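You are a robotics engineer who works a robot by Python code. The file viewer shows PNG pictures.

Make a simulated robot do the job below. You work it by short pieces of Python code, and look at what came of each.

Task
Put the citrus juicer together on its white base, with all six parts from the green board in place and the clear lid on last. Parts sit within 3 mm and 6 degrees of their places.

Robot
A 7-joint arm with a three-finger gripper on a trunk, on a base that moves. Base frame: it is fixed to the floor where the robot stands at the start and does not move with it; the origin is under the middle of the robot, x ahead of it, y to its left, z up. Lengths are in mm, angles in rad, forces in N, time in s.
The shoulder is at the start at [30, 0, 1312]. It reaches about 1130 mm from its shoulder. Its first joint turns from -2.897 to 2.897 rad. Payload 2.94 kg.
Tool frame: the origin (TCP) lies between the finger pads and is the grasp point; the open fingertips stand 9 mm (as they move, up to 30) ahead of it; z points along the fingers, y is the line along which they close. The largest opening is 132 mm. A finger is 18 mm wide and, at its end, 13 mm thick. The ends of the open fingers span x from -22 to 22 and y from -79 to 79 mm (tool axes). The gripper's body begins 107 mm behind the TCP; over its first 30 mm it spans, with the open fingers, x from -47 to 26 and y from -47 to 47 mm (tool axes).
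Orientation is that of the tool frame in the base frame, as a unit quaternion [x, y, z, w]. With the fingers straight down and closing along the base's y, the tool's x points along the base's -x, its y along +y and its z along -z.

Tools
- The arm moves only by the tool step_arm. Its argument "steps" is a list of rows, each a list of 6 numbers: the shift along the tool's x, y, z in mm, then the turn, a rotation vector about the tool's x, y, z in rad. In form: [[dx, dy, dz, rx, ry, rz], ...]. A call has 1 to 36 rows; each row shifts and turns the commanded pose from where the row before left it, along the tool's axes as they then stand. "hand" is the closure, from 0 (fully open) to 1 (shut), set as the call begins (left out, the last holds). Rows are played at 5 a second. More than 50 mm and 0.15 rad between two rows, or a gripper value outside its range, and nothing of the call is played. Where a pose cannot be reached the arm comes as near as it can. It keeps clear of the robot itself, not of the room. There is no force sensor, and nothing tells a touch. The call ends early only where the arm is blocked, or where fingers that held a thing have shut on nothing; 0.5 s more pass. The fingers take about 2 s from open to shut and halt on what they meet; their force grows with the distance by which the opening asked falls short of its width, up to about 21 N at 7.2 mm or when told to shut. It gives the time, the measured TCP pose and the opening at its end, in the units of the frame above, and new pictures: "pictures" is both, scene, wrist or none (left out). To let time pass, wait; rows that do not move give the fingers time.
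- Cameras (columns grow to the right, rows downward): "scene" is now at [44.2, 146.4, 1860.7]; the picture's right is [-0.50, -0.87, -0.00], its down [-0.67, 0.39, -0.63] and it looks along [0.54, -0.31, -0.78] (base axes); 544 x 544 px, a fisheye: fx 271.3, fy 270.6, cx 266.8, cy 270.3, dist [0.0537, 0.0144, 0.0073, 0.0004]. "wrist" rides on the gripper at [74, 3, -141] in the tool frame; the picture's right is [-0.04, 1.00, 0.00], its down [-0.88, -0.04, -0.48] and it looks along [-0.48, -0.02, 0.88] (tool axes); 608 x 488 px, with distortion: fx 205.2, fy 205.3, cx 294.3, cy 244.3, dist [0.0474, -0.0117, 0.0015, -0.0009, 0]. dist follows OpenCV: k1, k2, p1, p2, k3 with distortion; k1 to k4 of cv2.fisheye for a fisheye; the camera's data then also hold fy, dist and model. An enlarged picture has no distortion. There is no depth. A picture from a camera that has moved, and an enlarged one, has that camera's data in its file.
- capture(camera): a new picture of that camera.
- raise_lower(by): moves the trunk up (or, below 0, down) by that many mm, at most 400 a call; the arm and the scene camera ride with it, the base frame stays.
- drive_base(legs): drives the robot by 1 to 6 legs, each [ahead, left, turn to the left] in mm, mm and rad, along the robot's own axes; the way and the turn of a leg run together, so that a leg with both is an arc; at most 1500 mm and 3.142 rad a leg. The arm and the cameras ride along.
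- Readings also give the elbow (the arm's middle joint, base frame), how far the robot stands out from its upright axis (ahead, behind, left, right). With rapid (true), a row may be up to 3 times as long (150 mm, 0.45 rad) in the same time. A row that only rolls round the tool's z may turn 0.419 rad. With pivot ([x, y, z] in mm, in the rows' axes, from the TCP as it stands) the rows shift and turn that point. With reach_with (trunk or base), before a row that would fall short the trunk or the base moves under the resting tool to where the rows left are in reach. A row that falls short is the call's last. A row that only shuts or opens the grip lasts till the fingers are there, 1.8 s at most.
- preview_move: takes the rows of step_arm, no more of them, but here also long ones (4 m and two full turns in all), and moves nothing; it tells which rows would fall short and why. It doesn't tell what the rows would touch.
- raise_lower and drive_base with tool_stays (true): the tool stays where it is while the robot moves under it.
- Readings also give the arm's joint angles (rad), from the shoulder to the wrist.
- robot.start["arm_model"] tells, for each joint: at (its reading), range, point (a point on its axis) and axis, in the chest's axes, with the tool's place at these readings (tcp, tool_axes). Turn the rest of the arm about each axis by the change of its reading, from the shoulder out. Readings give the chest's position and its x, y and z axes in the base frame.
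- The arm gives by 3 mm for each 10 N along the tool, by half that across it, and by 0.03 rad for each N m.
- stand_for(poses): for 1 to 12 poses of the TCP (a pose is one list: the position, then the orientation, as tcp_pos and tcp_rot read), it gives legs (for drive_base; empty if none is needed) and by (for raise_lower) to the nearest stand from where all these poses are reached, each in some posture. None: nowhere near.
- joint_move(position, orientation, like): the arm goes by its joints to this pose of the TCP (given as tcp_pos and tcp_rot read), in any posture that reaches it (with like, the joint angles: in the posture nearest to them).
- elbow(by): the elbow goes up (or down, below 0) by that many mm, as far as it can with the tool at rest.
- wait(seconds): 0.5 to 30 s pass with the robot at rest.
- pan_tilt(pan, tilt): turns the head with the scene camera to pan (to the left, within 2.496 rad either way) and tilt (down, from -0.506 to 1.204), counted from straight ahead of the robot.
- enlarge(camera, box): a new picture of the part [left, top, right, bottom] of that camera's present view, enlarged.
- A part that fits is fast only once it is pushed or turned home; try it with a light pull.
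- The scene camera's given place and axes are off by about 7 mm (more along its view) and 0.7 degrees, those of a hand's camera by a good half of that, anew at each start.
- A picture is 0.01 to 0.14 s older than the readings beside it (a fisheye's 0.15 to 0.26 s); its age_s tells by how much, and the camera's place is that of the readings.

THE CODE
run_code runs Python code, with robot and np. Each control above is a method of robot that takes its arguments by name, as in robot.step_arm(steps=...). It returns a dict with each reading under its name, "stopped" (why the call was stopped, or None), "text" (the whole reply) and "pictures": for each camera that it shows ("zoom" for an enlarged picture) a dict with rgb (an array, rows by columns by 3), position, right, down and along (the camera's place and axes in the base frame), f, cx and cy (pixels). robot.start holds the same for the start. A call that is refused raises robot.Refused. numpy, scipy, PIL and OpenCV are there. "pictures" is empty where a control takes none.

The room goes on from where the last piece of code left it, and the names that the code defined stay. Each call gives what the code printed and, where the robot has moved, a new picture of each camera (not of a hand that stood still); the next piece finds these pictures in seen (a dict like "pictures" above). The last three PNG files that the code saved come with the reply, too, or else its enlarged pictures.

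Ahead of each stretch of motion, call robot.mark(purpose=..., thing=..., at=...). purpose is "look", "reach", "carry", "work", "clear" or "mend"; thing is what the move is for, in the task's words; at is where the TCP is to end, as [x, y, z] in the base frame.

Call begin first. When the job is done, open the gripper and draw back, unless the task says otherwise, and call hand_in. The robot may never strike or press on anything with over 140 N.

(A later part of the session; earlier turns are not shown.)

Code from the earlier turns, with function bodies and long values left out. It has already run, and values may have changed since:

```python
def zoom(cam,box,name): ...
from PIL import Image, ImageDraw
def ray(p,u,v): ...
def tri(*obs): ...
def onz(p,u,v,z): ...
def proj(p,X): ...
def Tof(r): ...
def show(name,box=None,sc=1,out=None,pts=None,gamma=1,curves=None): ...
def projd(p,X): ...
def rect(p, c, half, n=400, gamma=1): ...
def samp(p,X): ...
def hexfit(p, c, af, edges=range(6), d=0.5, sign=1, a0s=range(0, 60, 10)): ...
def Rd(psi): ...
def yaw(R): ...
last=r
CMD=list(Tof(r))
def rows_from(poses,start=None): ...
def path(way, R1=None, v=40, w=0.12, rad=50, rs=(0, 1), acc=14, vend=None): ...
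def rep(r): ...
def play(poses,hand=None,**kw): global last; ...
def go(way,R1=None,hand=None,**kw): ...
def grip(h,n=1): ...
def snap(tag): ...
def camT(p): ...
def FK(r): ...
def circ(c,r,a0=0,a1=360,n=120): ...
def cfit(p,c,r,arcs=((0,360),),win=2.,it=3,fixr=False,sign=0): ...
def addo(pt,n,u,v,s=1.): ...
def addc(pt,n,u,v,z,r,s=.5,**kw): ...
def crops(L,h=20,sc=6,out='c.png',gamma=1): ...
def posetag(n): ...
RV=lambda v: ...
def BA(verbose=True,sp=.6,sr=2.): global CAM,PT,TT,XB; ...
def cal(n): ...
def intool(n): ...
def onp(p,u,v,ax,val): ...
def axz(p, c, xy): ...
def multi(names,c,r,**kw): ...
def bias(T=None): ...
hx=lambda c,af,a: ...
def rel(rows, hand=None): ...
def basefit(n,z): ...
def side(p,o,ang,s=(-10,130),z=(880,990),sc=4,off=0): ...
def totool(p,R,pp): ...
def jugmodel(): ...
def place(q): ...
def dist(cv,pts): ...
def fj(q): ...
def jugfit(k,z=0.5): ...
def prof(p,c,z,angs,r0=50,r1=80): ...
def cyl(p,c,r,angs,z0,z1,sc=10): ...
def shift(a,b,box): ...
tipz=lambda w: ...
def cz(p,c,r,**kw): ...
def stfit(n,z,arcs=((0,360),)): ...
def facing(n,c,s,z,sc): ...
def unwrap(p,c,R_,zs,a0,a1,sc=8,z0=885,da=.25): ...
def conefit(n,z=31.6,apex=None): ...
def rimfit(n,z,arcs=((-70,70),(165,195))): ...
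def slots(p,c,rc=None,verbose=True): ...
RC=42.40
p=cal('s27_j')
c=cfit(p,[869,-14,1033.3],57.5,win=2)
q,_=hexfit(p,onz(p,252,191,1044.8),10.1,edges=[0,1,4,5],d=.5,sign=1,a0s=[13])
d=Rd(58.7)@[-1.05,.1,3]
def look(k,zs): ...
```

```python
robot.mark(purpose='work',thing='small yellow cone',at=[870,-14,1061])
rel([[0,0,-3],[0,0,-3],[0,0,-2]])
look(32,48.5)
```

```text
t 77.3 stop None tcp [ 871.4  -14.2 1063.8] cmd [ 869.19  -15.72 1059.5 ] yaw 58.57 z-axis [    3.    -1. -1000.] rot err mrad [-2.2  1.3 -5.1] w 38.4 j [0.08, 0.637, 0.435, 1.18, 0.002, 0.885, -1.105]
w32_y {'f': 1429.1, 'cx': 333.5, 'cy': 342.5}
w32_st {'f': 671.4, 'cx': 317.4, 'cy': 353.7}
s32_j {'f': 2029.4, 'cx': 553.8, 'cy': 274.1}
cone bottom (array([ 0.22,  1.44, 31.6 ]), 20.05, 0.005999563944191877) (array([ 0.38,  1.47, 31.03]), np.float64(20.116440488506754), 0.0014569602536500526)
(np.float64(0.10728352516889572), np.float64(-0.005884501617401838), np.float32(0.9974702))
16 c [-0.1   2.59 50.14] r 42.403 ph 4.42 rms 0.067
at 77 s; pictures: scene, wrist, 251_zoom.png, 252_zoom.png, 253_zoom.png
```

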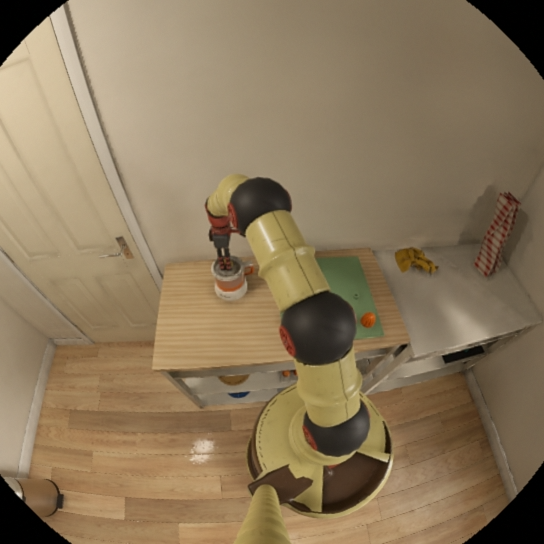

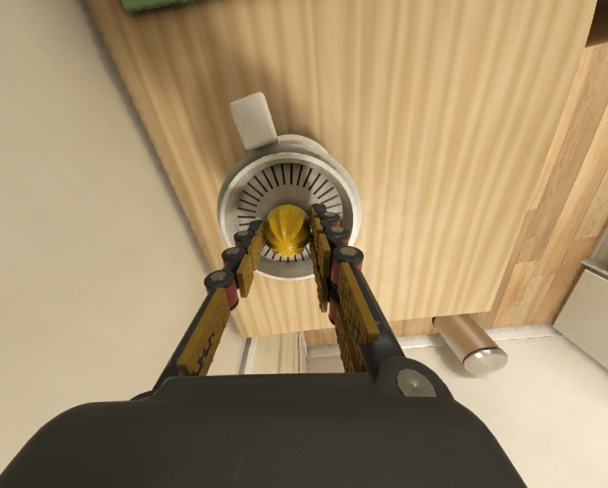

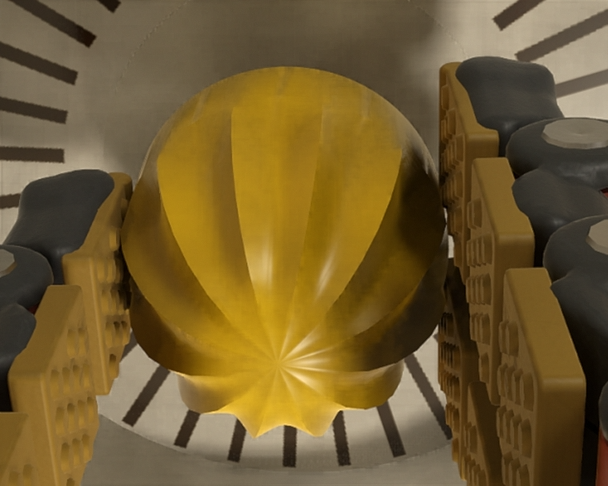

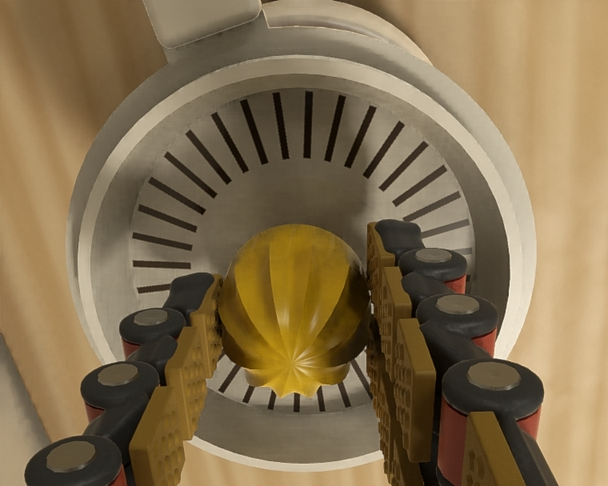

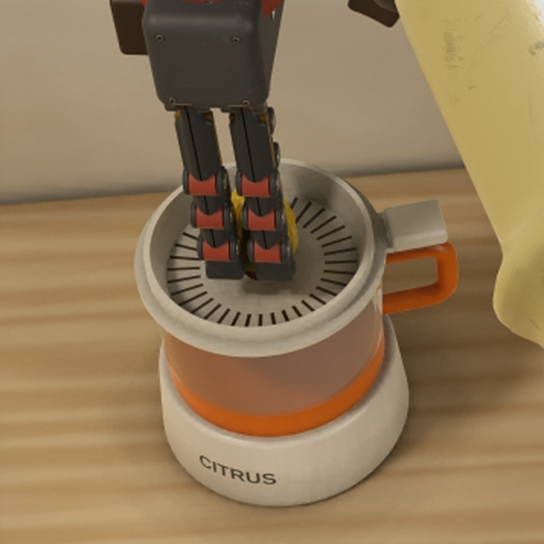

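```python
p=intool('w25_t');ax=np.array([-1.3,.4])
q,_=hexfit(p,[-1.3,.4,-9.3],8.4,edges=[0,5,4,1],d=.12,sign=0,a0s=[6]);print('top',q,axz(p,np.r_[q[:2],-9.3],ax))
c,rr,e=cfit(p,onp(p,261,286,2,5),7.07,arcs=((-100,100),),win=.6);print('shoulder',c,rr,axz(p,c,ax))
show('w25_t',(130,50,430,450),2,gamma=.6,curves=[projd(p,circ(c,rr)),projd(p,hx([*q[:2],-9.3],q[2],q[3]))])
kn=PT['knob']
print('lid top',multi(['w27_l','w1_b','s1_b','s12_j','s14_j'],[kn[0],kn[1],962],51,win=2))
p=cal('w27_l')
show('w27_l',(140,20,500,430),2.4,gamma=1.2,curves=[projd(p,circ([kn[0],kn[1],z],r_)) for z,r_ in[(962,51),(890,65),(900,65),(979.5,14),(968,14),(962,12)]])
p=cal('s12_j')
show('s12_j',(10,55,245,290),4,gamma=1.2,curves=[projd(p,circ([kn[0],kn[1],z],r_,n=50)) for z,r_ in[(962,51),(890,65),(900,65),(979.5,14),(968,14),(962,12)]])
```

```text
top [-1.6   1.03  8.55  6.66] (array([-1.38,  1.05, -9.69]), np.float64(0.997036170299898))
shoulder [-1.66  0.33  5.  ] 6.97668584074401 (array([-1.3 ,  0.38,  4.3 ]), np.float64(0.9952130494051599))
lid top (array([ 793.25, -316.22,  960.14]), [0.5, 0.9, 0.4, 0.3, 0.7], [np.float64(50.13), np.float64(50.03), np.float64(50.0), np.float64(49.84), np.float64(49.94)])
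at 77 s; pictures: v_w25_t.png, v_w27_l.png, v_s12_j.png
```

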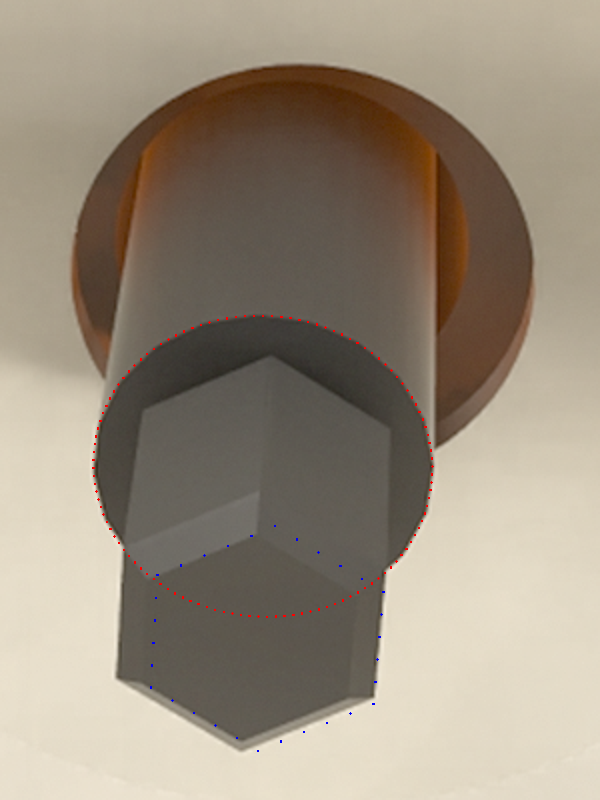

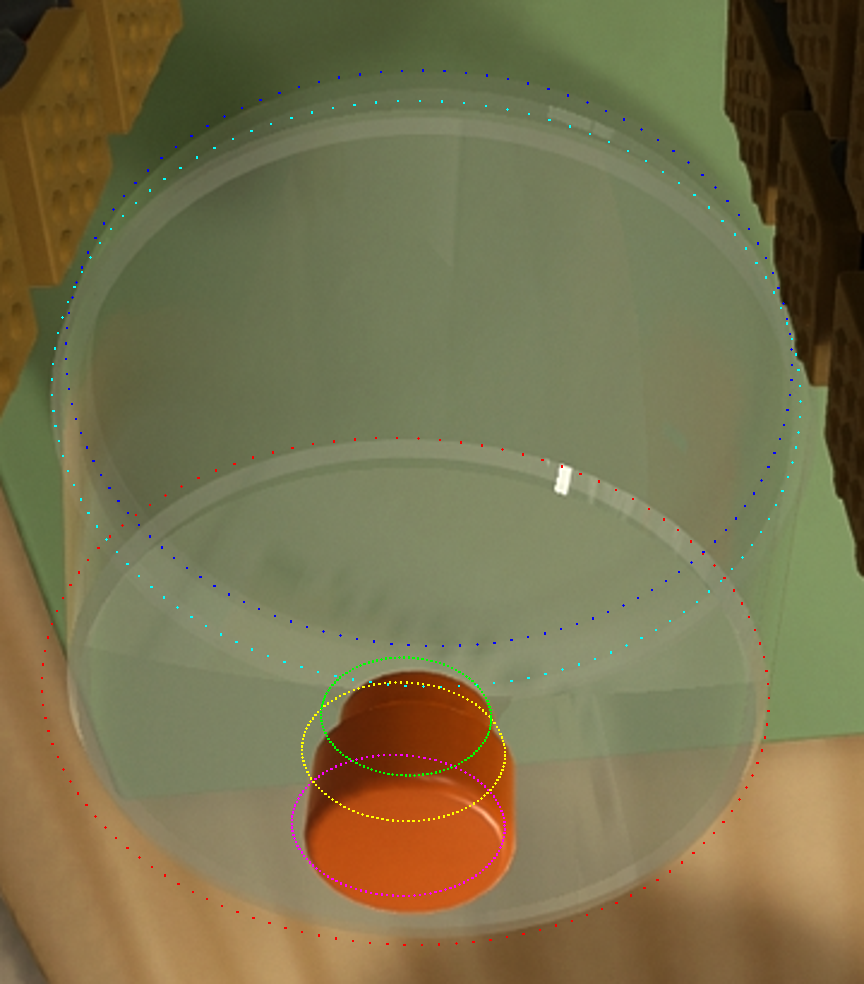

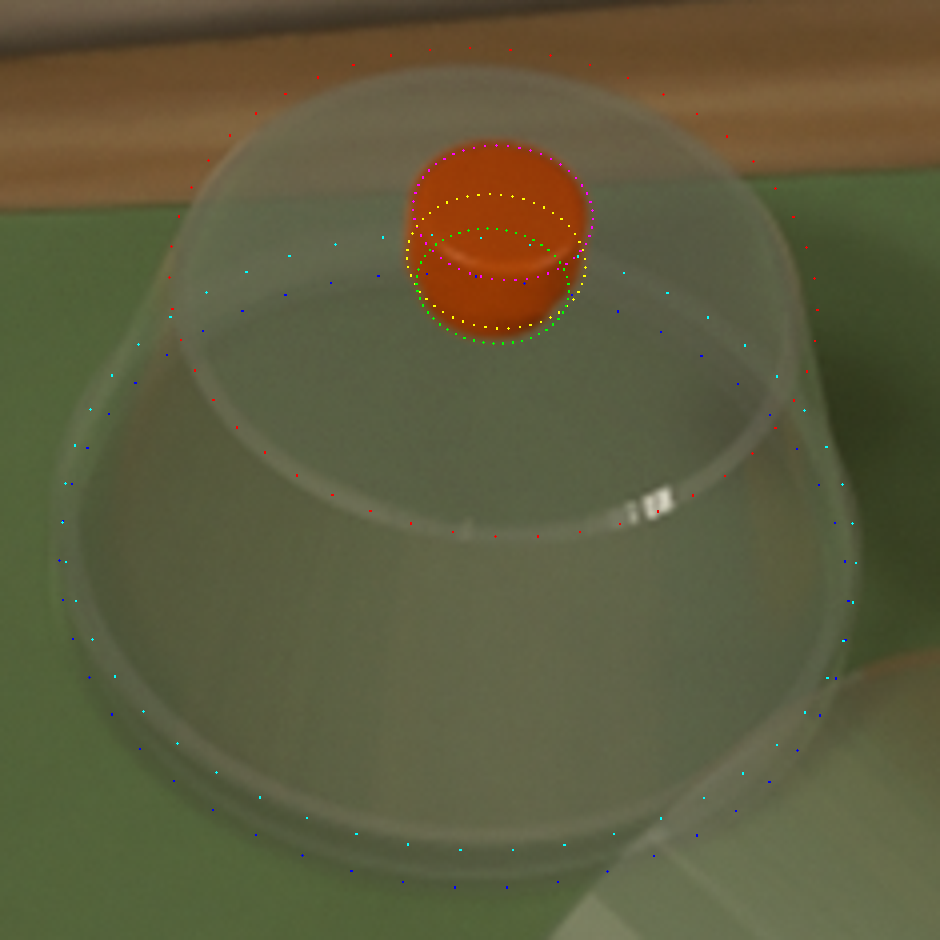

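```python
robot.mark(purpose='clear',thing='small yellow cone',at=[869,-14,1120])
rel([[0,0,4],[0,0,0],[0,0,6],[0,0,14],[0,0,20],[0,0,14]],hand=0.38)
snap('p33');zoom('wrist',[250,185,330,255],'w33_y');zoom('wrist',[205,125,375,275],'w33_st')
oc=np.array([429.1,-426.6,920.5])
robot.mark(purpose='reach',thing='large orange cone',at=list(oc))
bR=RV([-2,-4,-2.5]);bp=np.array([-1.2,-.8,0.])
go([oc+bp+[0,0,190],oc+bp+[0,0,75]],bR@Rd(43.3),rad=90,v=45,rs=(0,.85))
snap('p34');zoom('wrist',[240,168,340,258],'w34_o');zoom('scene',[205,245,250,290],'s34_j');show('w33_y');show('w34_o');show('s34_j',sc=1.5)
```

```text
t 78.8 stop None tcp [ 870.6  -15.2 1116.9] cmd [ 869.19  -15.72 1117.5 ] yaw 59.08 z-axis [    0.     0. -1000.] rot err mrad [-1.5  4.   3.9] w 81.7 j [0.08, 0.576, 0.403, 1.194, 0.0, 0.962, -1.11]
w33_y {'f': 1429.1, 'cx': 333.5, 'cy': 411.6}
w33_st {'f': 672.1, 'cx': 317.3, 'cy': 386.0}
t 83.3 stop None tcp [ 430.4 -428.1  997.4] cmd [ 427.9 -427.4  995.5] yaw 43.28 z-axis [    1.    -2. -1000.] rot err mrad [0.1 3.3 2.2] w 81.7 j [1.068, 0.342, 0.674, 1.6, 0.003, 0.518, -1.826]
w34_o {'f': 1113.3, 'cx': 326.9, 'cy': 412.0}
s34_j {'f': 2029.4, 'cx': 569.8, 'cy': 293.3}
at 83 s; pictures: scene, wrist, v_w33_y.png, v_w34_o.png, v_s34_j.png
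```

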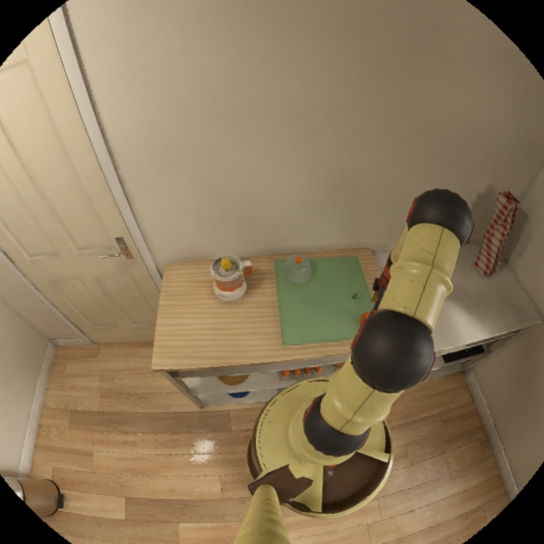

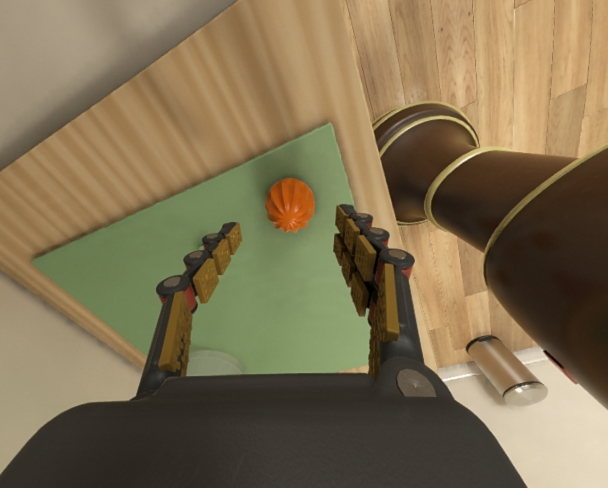

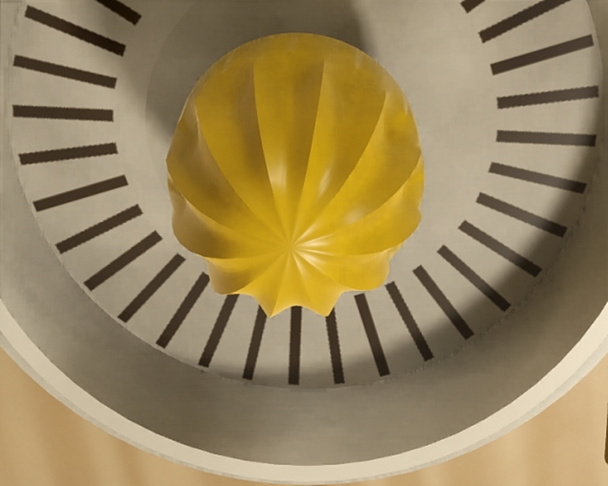

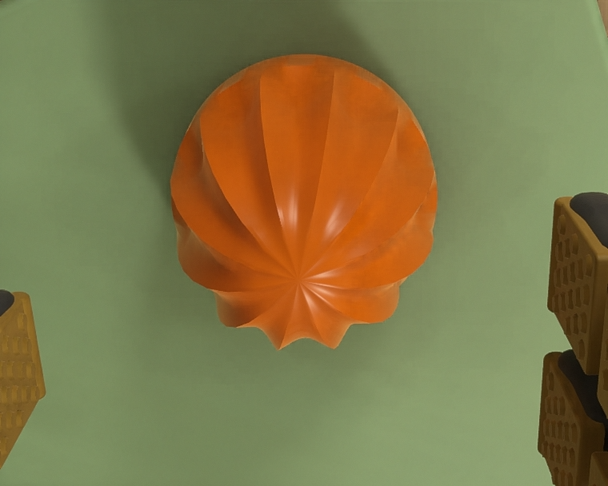

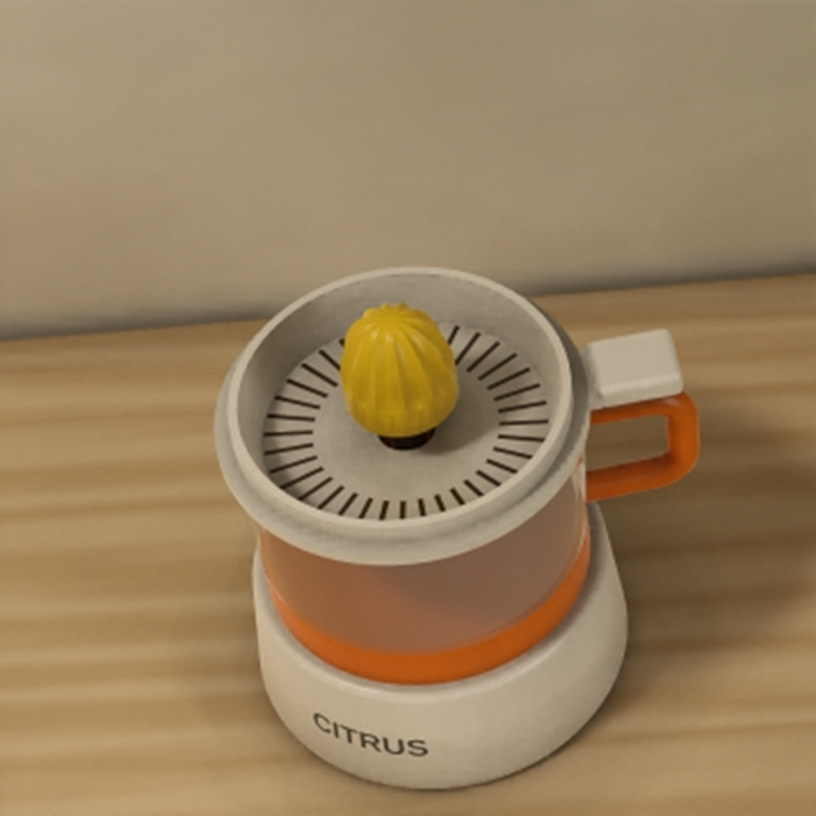

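```python
c=slots(intool('w33_st'),[0,2,104],RC);p=intool('w33_y');b=cfit(p,[0,1.5,c[2]-18.7],20.05,arcs=((-60,60),),win=1.5,fixr=True);print('small cone vs strainer',b[0]-c,onp(p,293,249,2,c[2]-58.7)-c)
R,pp=Tof(last);p=cal('w34_o')
a=onz(p,298,280,949.4);b=cfit(p,[*a[:2],890],29.08,arcs=((160,290),),win=1.5,fixr=True);print(R.T@(a-pp),R.T@(b[0]-pp),b)
tl=(R.T@(a-pp)+R.T@(b[0]-pp))/2
go([CMD[1]+Rd(43.3)@[tl[0],tl[1]-1.2,76]],v=25)
grip(0.75)
snap('p35');zoom('wrist',[235,185,345,285],'w35_o')
```

```text
31 c [ -0.22   2.05 103.55] r 42.402 ph 4.86 rms 0.077
small cone vs strainer [  0.53  -0.79 -18.7 ] [  0.06  -0.42 -58.7 ]
[-0.39  2.01 48.  ] [ -0.59   2.09 107.4 ] (array([ 429.47, -426.37,  890.  ]), 29.08, 0.002594361441046189)
t 85.1 stop None tcp [ 430.1 -426.9  921.3] cmd [ 427.67 -426.44  919.5 ] yaw 43.28 z-axis [    1.    -2. -1000.] rot err mrad [0.1 3.3 2.2] w 81.7 j [1.068, 0.473, 0.724, 1.532, 0.005, 0.407, -1.826]
t 86.4 stop None tcp [ 430.2 -426.8  921.2] cmd [ 427.67 -426.44  919.5 ] yaw 43.28 z-axis [   -5.    -4. -1000.] rot err mrad [-2.1  8.8  2.2] w 56.1 j [1.063, 0.49, 0.691, 1.557, -0.016, 0.396, -1.803]
w35_o {'f': 1001.7, 'cx': 324.5, 'cy': 288.5}
at 86 s; pictures: scene, wrist, 270_zoom.png
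```

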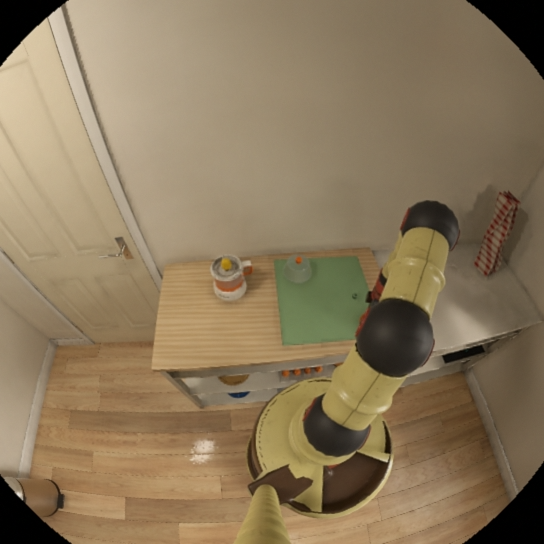

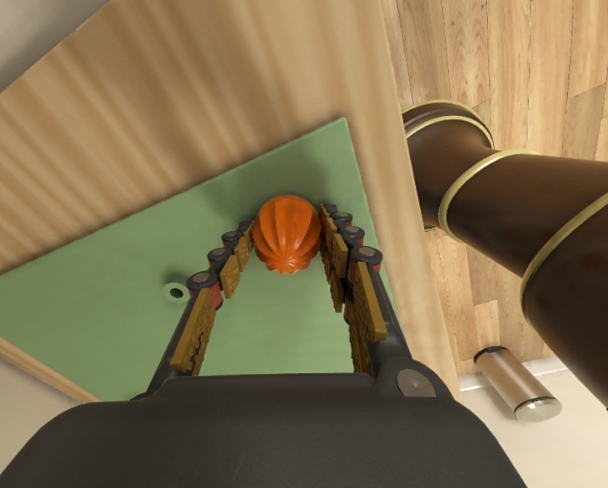

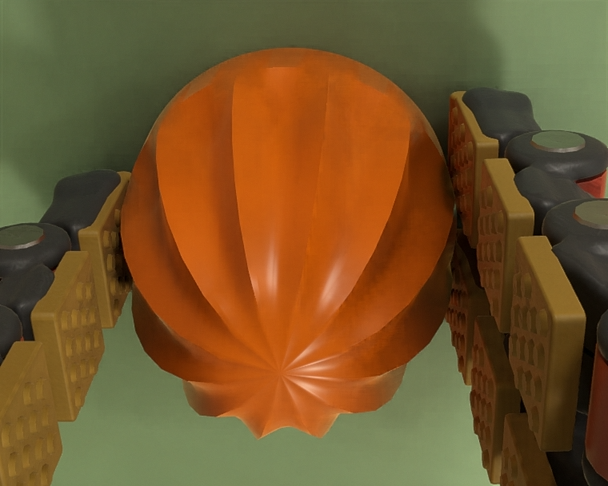

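```python
robot.mark(purpose='carry',thing='large orange cone',at=[870,-15,1062])
bR=RV([1.5,-4,-2.5])
p0=CMD[1].copy()
go([p0+[0,0,150],[800,-80,1130],[869.1,-15.7,1130],[869.1,-15.7,1110]],bR@Rd(58.8),rad=[100,45,16],rs=(.12,.95),v=45)
def lookO(k,zs):
    snap('p%d'%k);zoom('wrist',[235,185,345,285],'w%d_o'%k);zoom('wrist',[205,130,375,280],'w%d_st'%k);zoom('scene',[195,235,265,305],'s%d_j'%k)
    print('cone',cfit(intool('w%d_o'%k),[0,1.3,31.3],29.08,arcs=((-55,55),),win=1.5,fixr=True),shift('w35_o','w%d_o'%k,(220,330,340,405)));return slots(intool('w%d_st'%k),[-.3,2.,zs],RC)
print(cfit(intool('w35_o'),[0,1.3,31.3],29.08,arcs=((-55,55),),win=1.5,fixr=True),onp(intool('w35_o'),281,374,2,31.3-59.4))
lookO(36,96)
```

```text
t 91.2 stop None tcp [ 871.1  -13.  1108.5] cmd [ 869.1  -15.7 1110. ] yaw 58.67 z-axis [   -4.    -0. -1000.] rot err mrad [-1.7  8.5  0.2] w 56.1 j [0.079, 0.592, 0.389, 1.208, 0.0, 0.949, -1.103]
(array([-0.24,  1.35, 31.3 ]), 29.08, 0.0015108033337369875) [  0.23   1.57 -28.1 ]
w36_o {'f': 1001.7, 'cx': 324.5, 'cy': 288.5}
w36_st {'f': 671.7, 'cx': 317.4, 'cy': 369.8}
s36_j {'f': 2029.4, 'cx': 553.8, 'cy': 274.1}
cone (array([-0.29,  1.33, 31.3 ]), 29.08, 0.00899864958478247) (np.float64(-0.22912020981311798), np.float64(-0.05830414965748787), np.float32(0.89100486))
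18 c [ 0.97  1.5  95.63] r 42.404 ph 4.46 rms 0.069
at 91 s; pictures: scene, wrist, 275_zoom.png, 276_zoom.png, 277_zoom.png
```

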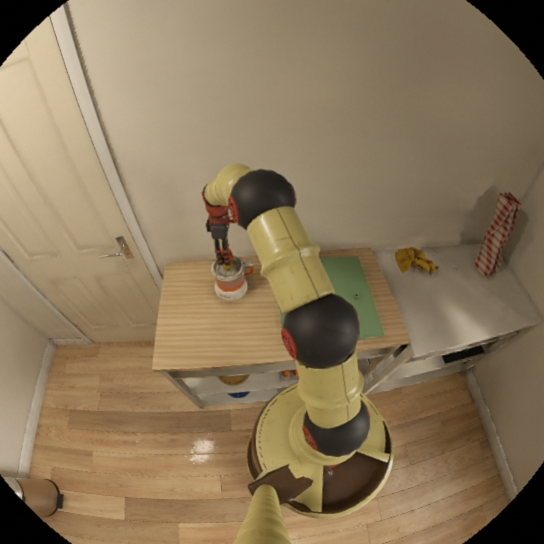

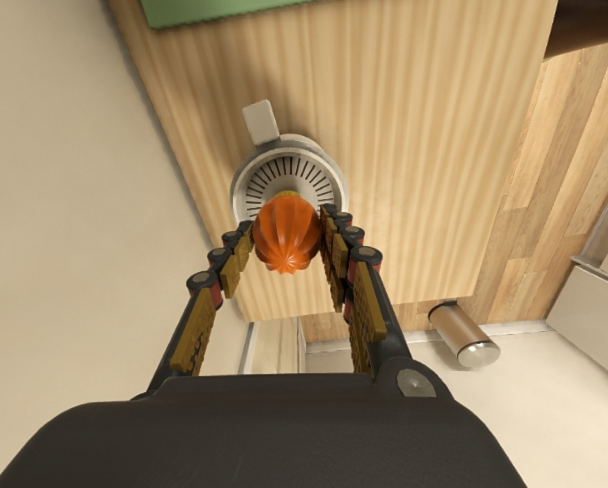

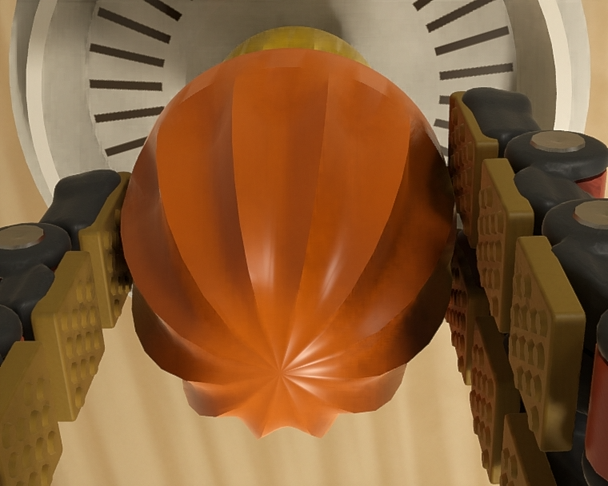

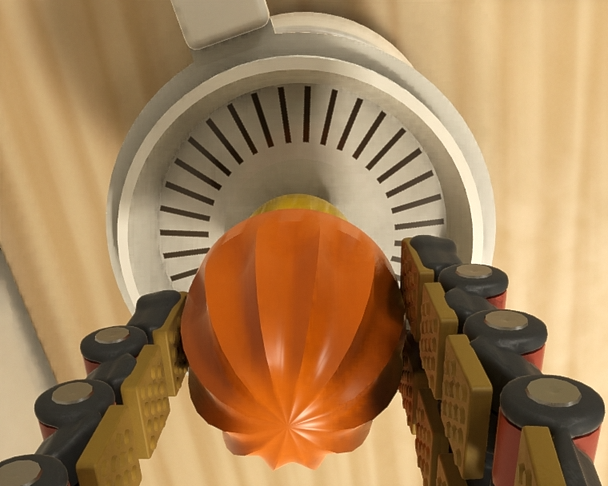

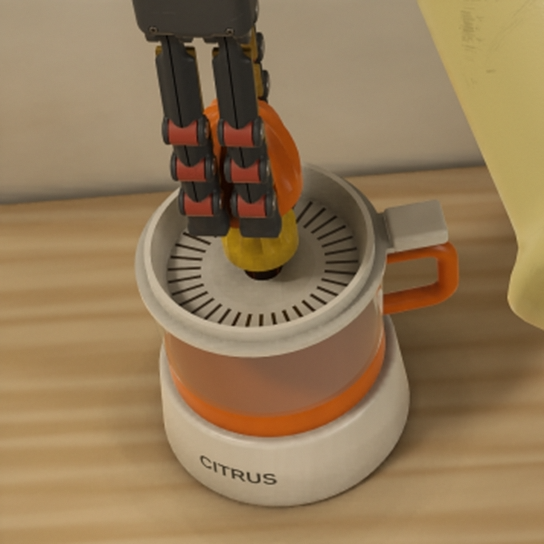

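```python
rel([Rd(58.7)@[1.55,-.6,5],[0,0,-10],[0,0,-10],[0,0,-8],[0,0,-5],[0,0,-3]])
lookO(37,54.6)
```

```text
t 92.7 stop None tcp [ 869.7  -16.7 1067.5] cmd [ 868.81  -17.34 1069.  ] yaw 58.67 z-axis [   -4.    -0. -1000.] rot err mrad [-1.7  8.5  0.2] w 56.1 j [0.082, 0.634, 0.414, 1.201, 0.0, 0.888, -1.107]
w37_o {'f': 1001.7, 'cx': 324.5, 'cy': 288.5}
w37_st {'f': 671.7, 'cx': 317.4, 'cy': 369.8}
s37_j {'f': 2029.4, 'cx': 553.8, 'cy': 274.1}
cone (array([-0.27,  1.34, 31.3 ]), 29.08, 0.006517640710622885) (np.float64(-0.2604679763317108), np.float64(-0.06524299830198288), np.float32(0.87851113))
12 c [-2.15  2.71 54.95] r 42.406 ph 4.36 rms 0.056
at 93 s; pictures: scene, wrist, 282_zoom.png, 283_zoom.png, 284_zoom.png
```

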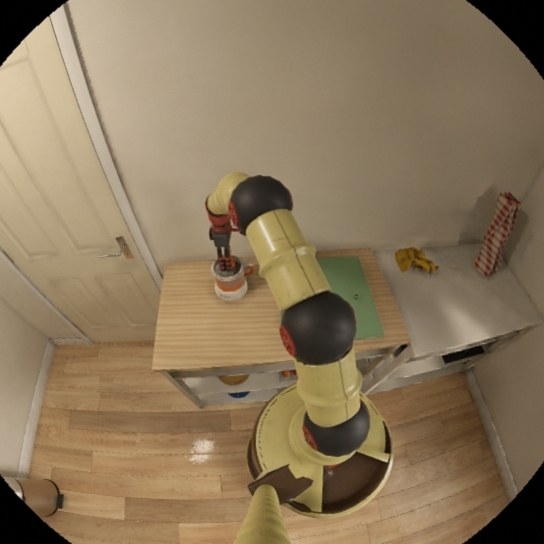

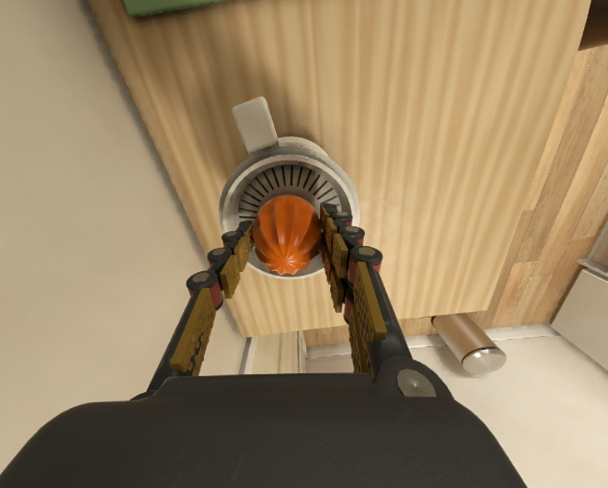

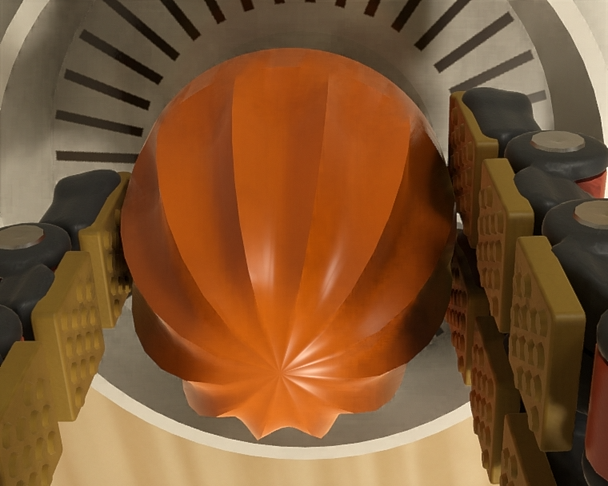

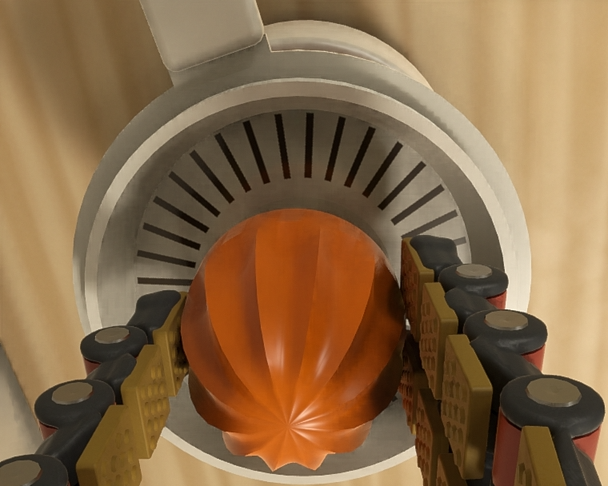

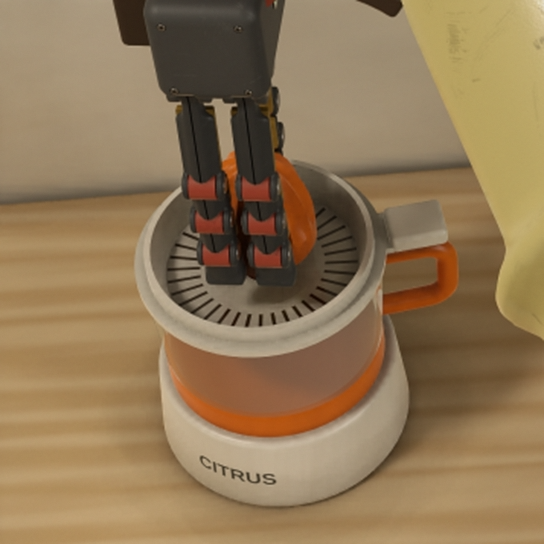

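```python
robot.mark(purpose='work',thing='large orange cone',at=[870,-15,1061])
rel([Rd(58.7)@[-.9,.45,3],[0,0,-3.5],[0,0,-2.5]])
lookO(38,48)
```

```text
t 93.6 stop None tcp [ 870.   -15.9 1063.1] cmd [ 868.89  -16.33 1060.  ] yaw 58.82 z-axis [    1.    -2. -1000.] rot err mrad [-3.2  3.   2.9] w 56.1 j [0.082, 0.641, 0.419, 1.199, 0.0, 0.878, -1.107]
w38_o {'f': 1001.7, 'cx': 324.5, 'cy': 288.5}
w38_st {'f': 671.7, 'cx': 317.4, 'cy': 369.8}
s38_j {'f': 2029.4, 'cx': 553.8, 'cy': 274.1}
cone (array([-0.27,  1.34, 31.3 ]), 29.08, 0.002785187064695549) (np.float64(-0.2896934747695923), np.float64(-0.07090464979410172), np.float32(0.87516665))
13 c [-0.99  2.49 49.18] r 42.399 ph 4.43 rms 0.062
at 94 s; pictures: scene, wrist, 289_zoom.png, 290_zoom.png, 291_zoom.png
```

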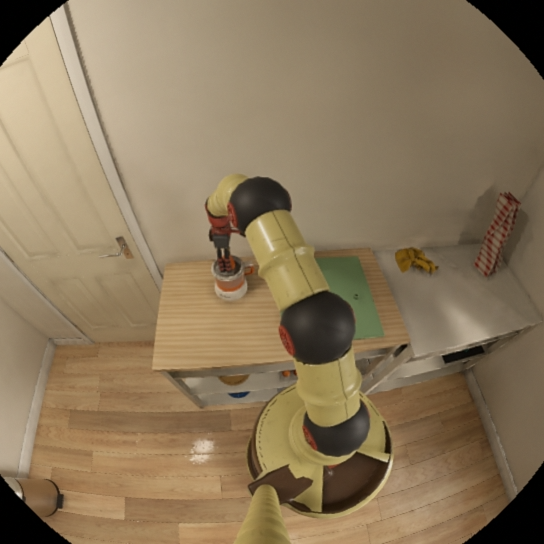

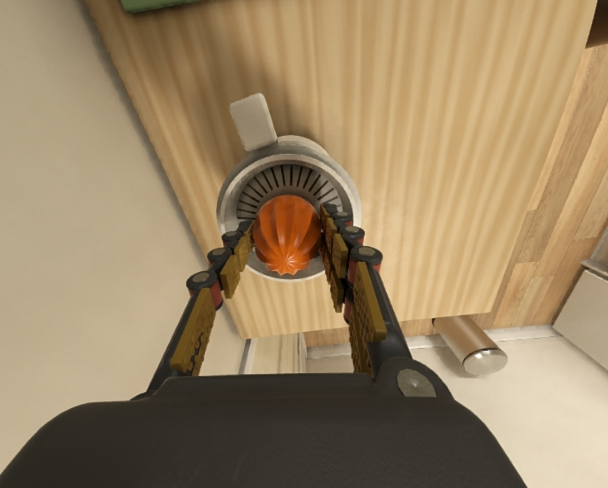

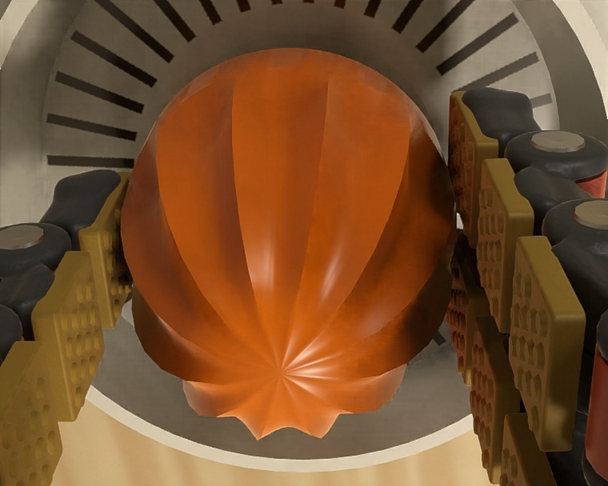

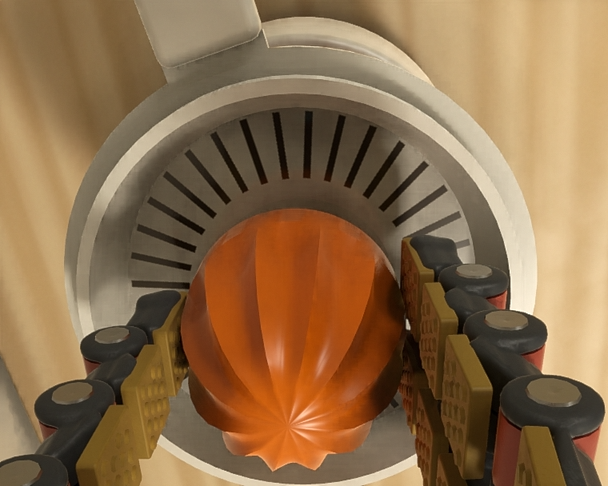

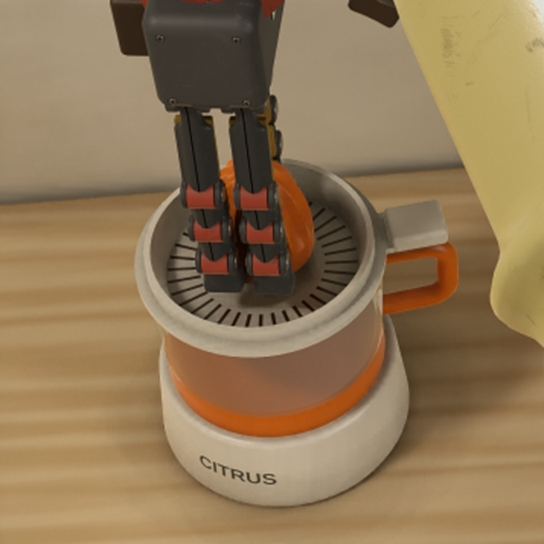

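```python
robot.mark(purpose='clear',thing='large orange cone',at=[870,-15,1135])
rel([[0,0,3.5],[0,0,0],[0,0,6],[0,0,14],[0,0,20],[0,0,20],[0,0,11]],hand=0.4)
snap('p39');zoom('wrist',[240,168,340,258],'w39_o');zoom('wrist',[205,120,375,270],'w39_st')
lc=np.array([793.0,-316.0,993.])
robot.mark(purpose='reach',thing='clear lid',at=list(lc))
bR=RV([-.5,-4.5,-2.5]);bp=np.array([-1.5,-1.5,0.])
go([lc+bp+[0,0,140],lc+bp+[0,0,42]],bR@Rd(58.8),hand=0.6,rad=80,v=45)
snap('p40');zoom('wrist',[255,190,325,260],'w40_k');zoom('wrist',[215,130,365,270],'w40_l');zoom('scene',[205,245,250,290],'s40_j');show('w40_k');show('w40_l');show('s40_j',sc=1.5)
```

```text
t 95.5 stop None tcp [ 871.   -13.8 1132.5] cmd [ 868.89  -16.33 1134.5 ] yaw 58.82 z-axis [   -1.    -3. -1000.] rot err mrad [-4.2  4.8  2.9] w 79.3 j [0.08, 0.569, 0.375, 1.208, 0.0, 0.984, -1.105]
w39_o {'f': 1113.3, 'cx': 326.9, 'cy': 412.0}
w39_st {'f': 672.8, 'cx': 317.4, 'cy': 402.1}
t 98.8 stop None tcp [ 794.7 -316.9 1035.5] cmd [ 791.5 -317.5 1035. ] yaw 58.82 z-axis [   -3.    -2. -1000.] rot err mrad [-1.5  8.   2.9] w 52.4 j [0.522, 0.717, 0.41, 1.131, 0.0, 0.878, -1.546]
w40_k {'f': 1429.1, 'cx': 333.5, 'cy': 377.1}
w40_l {'f': 719.7, 'cx': 318.4, 'cy': 396.2}
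s40_j {'f': 2029.4, 'cx': 569.8, 'cy': 293.3}
at 99 s; pictures: scene, wrist, v_w40_k.png, v_w40_l.png, v_s40_j.png
```

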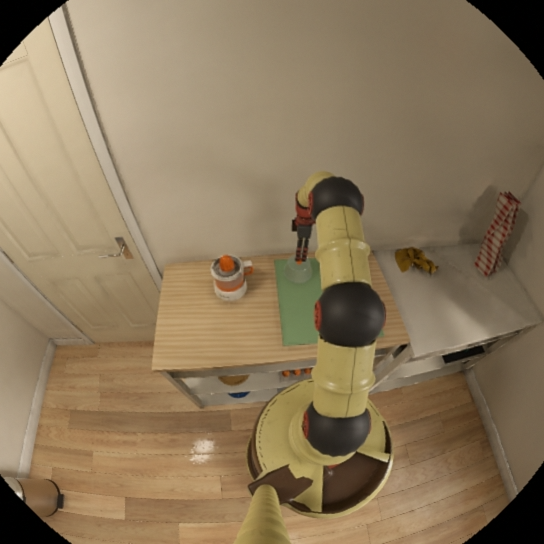

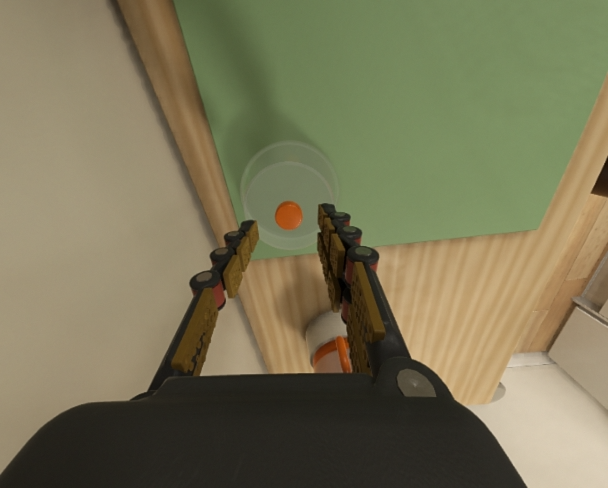

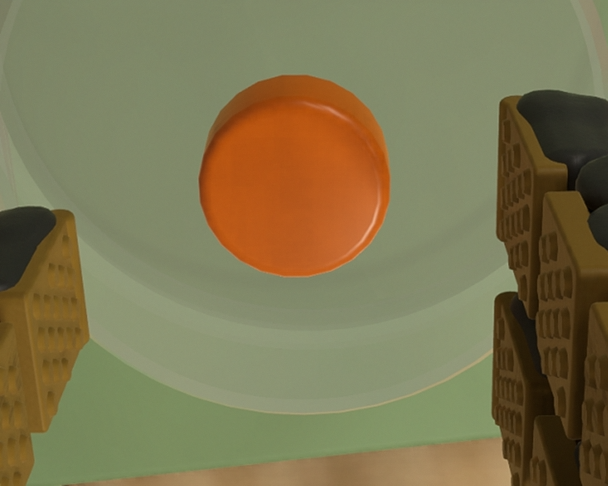

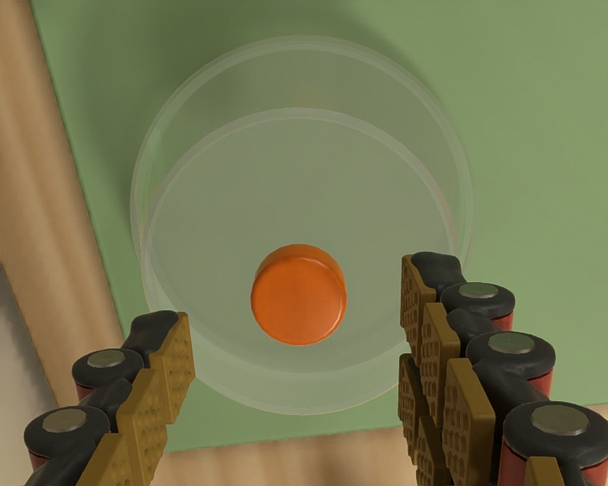

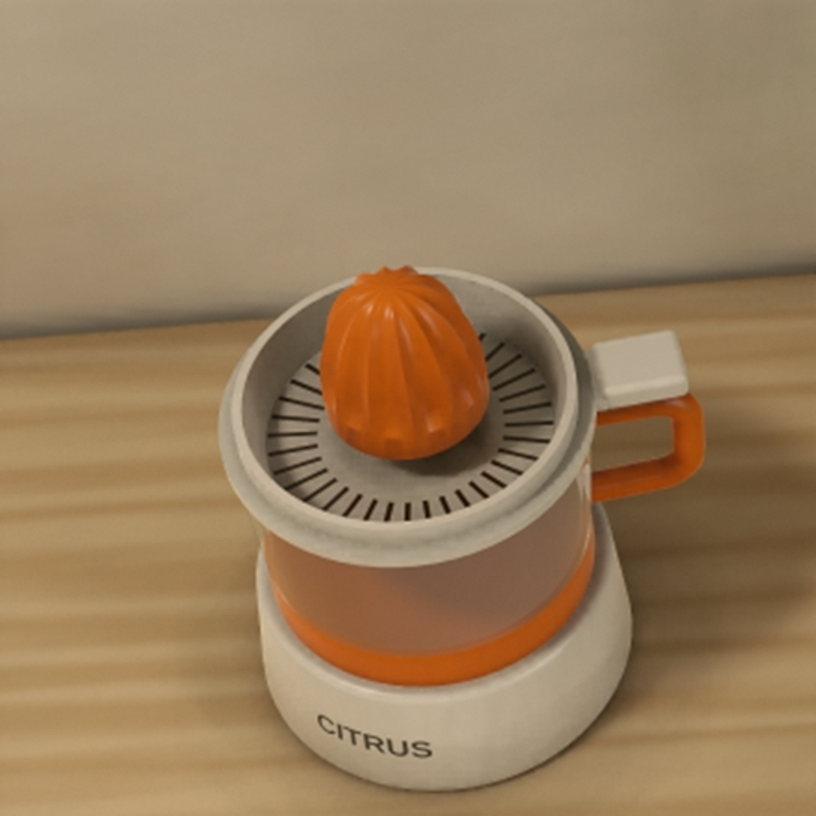

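```python
c=slots(intool('w39_st'),[0,2,120],RC);p=intool('w39_o');b=cfit(p,[c[0],c[1]-.7,c[2]-17.9],29.08,arcs=((-60,60),),win=1.8,fixr=True);print('large cone vs strainer',b[0]-c)
show('w39_o',pts=projd(p,c-[0,0,77.3]),sc=1.3)
R,pp=Tof(last);p=cal('w40_k')
a=cfit(p,onz(p,294,186,979.5),13.9,arcs=((-30,150),),win=1);a2=cfit(p,[*a[0][:2],968],13.9,arcs=((170,310),),win=1.5,fixr=True);print(a,a2,R.T@(a[0]-pp))
p=cal('w40_l');b=cfit(p,[*a[0][:2],960.1],50,arcs=((20,100),(160,320)),win=1.2);c=cfit(p,[*a[0][:2],890],66,arcs=((170,310),),win=1.5);print(b,c,R.T@(b[0]-pp))
A_=np.arange(140,340,.4)
V=prof(p,b[0],890,A_,55,75).astype(float);V=np.clip((V-V.mean((0,1)))*5+128,0,255).astype(np.uint8)
Image.fromarray(V).resize((800,500)).save('r.png')
```

```text
20 c [ -0.27   1.52 120.32] r 42.398 ph 4.51 rms 0.064
large cone vs strainer [  0.53  -0.51 -17.9 ]
(array([ 793.53, -315.84,  979.5 ]), np.float64(13.947365304211603), 0.032849569732047) (array([ 793.65, -315.68,  968.  ]), 13.9, 0.046238084428704695) [-0.5   1.44 56.  ]
(array([ 793.02, -316.52,  960.1 ]), np.float64(49.75343299475149), 0.07761048011624894) (array([ 794.42, -314.83,  890.  ]), np.float64(68.5775149273117), 0.09754626420237855) [ 0.28  1.48 75.4 ]
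at 99 s; pictures: v_w39_o.png, r.png
```

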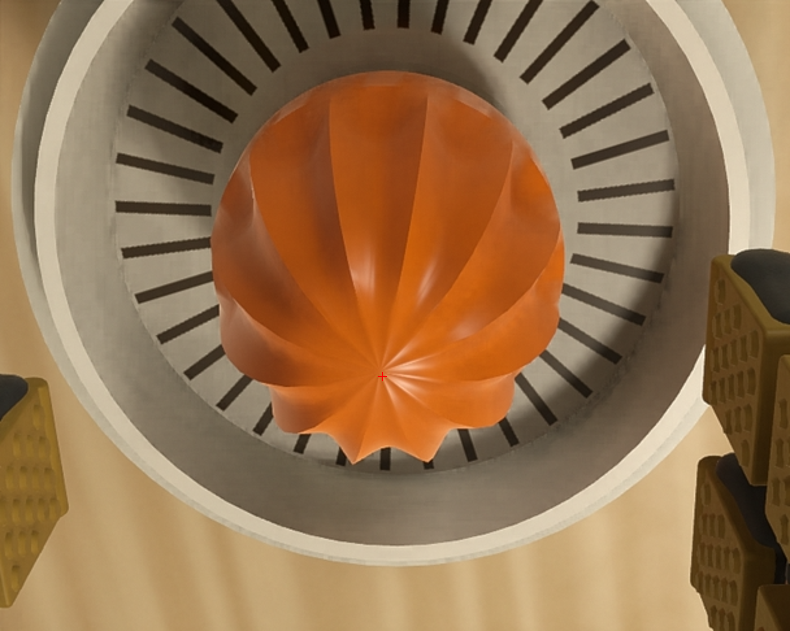

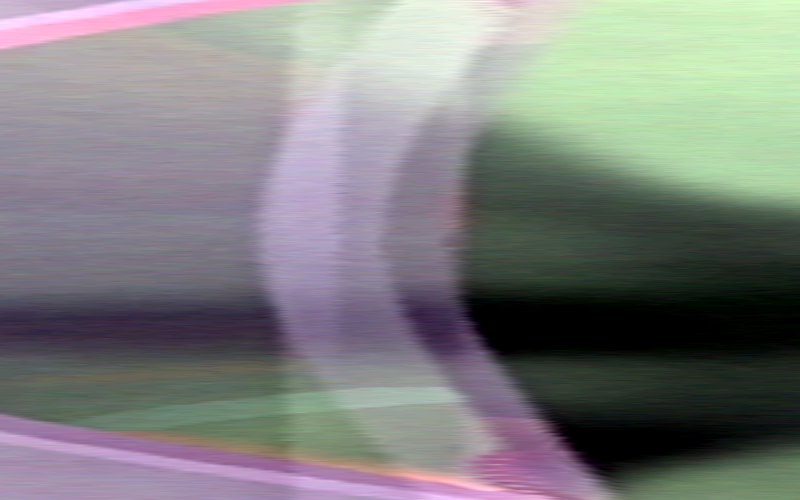

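```python
go([CMD[1]+Rd(58.8)@[0,.4,42]],v=20)
grip(1.0)
snap('p41');zoom('wrist',[255,200,325,270],'w41_k');zoom('wrist',[205,130,375,280],'w41_l')
def lidfit(k,z=13.9):
    p=intool('w%d_k'%k);a=cfit(p,[0,1.3,z],13.95,arcs=((110,250),),win=1.2,fixr=True);a2=cfit(p,[0,1.3,z+11.5],13.9,arcs=((-60,60),),win=1.2,fixr=True)
    p=intool('w%d_l'%k);b=cfit(p,[0,1.3,z+19.4],49.8,arcs=((-75,65),),win=1.2,fixr=True);c=cfit(p,[0,1.3,z+89.5],66.3,arcs=((-45,45),),win=1.2,fixr=True);print(a,a2,b,c)
    show('w%d_l'%k,sc=1.5,curves=[projd(p,circ(*x[:2],n=60)) for x in(a,a2,b,c)])
lidfit(41)
```

```text
t 100.9 stop None tcp [ 791.8 -316.5  992.1] cmd [ 791.16 -317.29  993.  ] yaw 58.82 z-axis [   -2.    -1. -1000.] rot err mrad [-0.5  6.2  2.9] w 52.4 j [0.524, 0.766, 0.433, 1.117, 0.0, 0.822, -1.548]
t 102.0 stop None tcp [ 793.6 -316.8  992.9] cmd [ 791.16 -317.29  993.  ] yaw 58.82 z-axis [    4.    -3. -1000.] rot err mrad [-2.   0.8  2.9] w 27.2 j [0.524, 0.763, 0.435, 1.121, 0.002, 0.815, -1.55]
w41_k {'f': 1427.4, 'cx': 333.5, 'cy': 307.7}
w41_l {'f': 671.7, 'cx': 317.4, 'cy': 369.8}
(array([-1.63,  1.6 , 13.9 ]), 13.95, 0.026884636304695064) (array([ 0.01, -0.05, 25.4 ]), 13.9, 0.15449130589602333) (array([-0.46,  1.66, 33.3 ]), 49.8, 0.002919490629942345) (array([ -0.34,   1.59, 103.4 ]), 66.3, 0.11151119639944795)
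at 102 s; pictures: scene, wrist, v_w41_l.png
```

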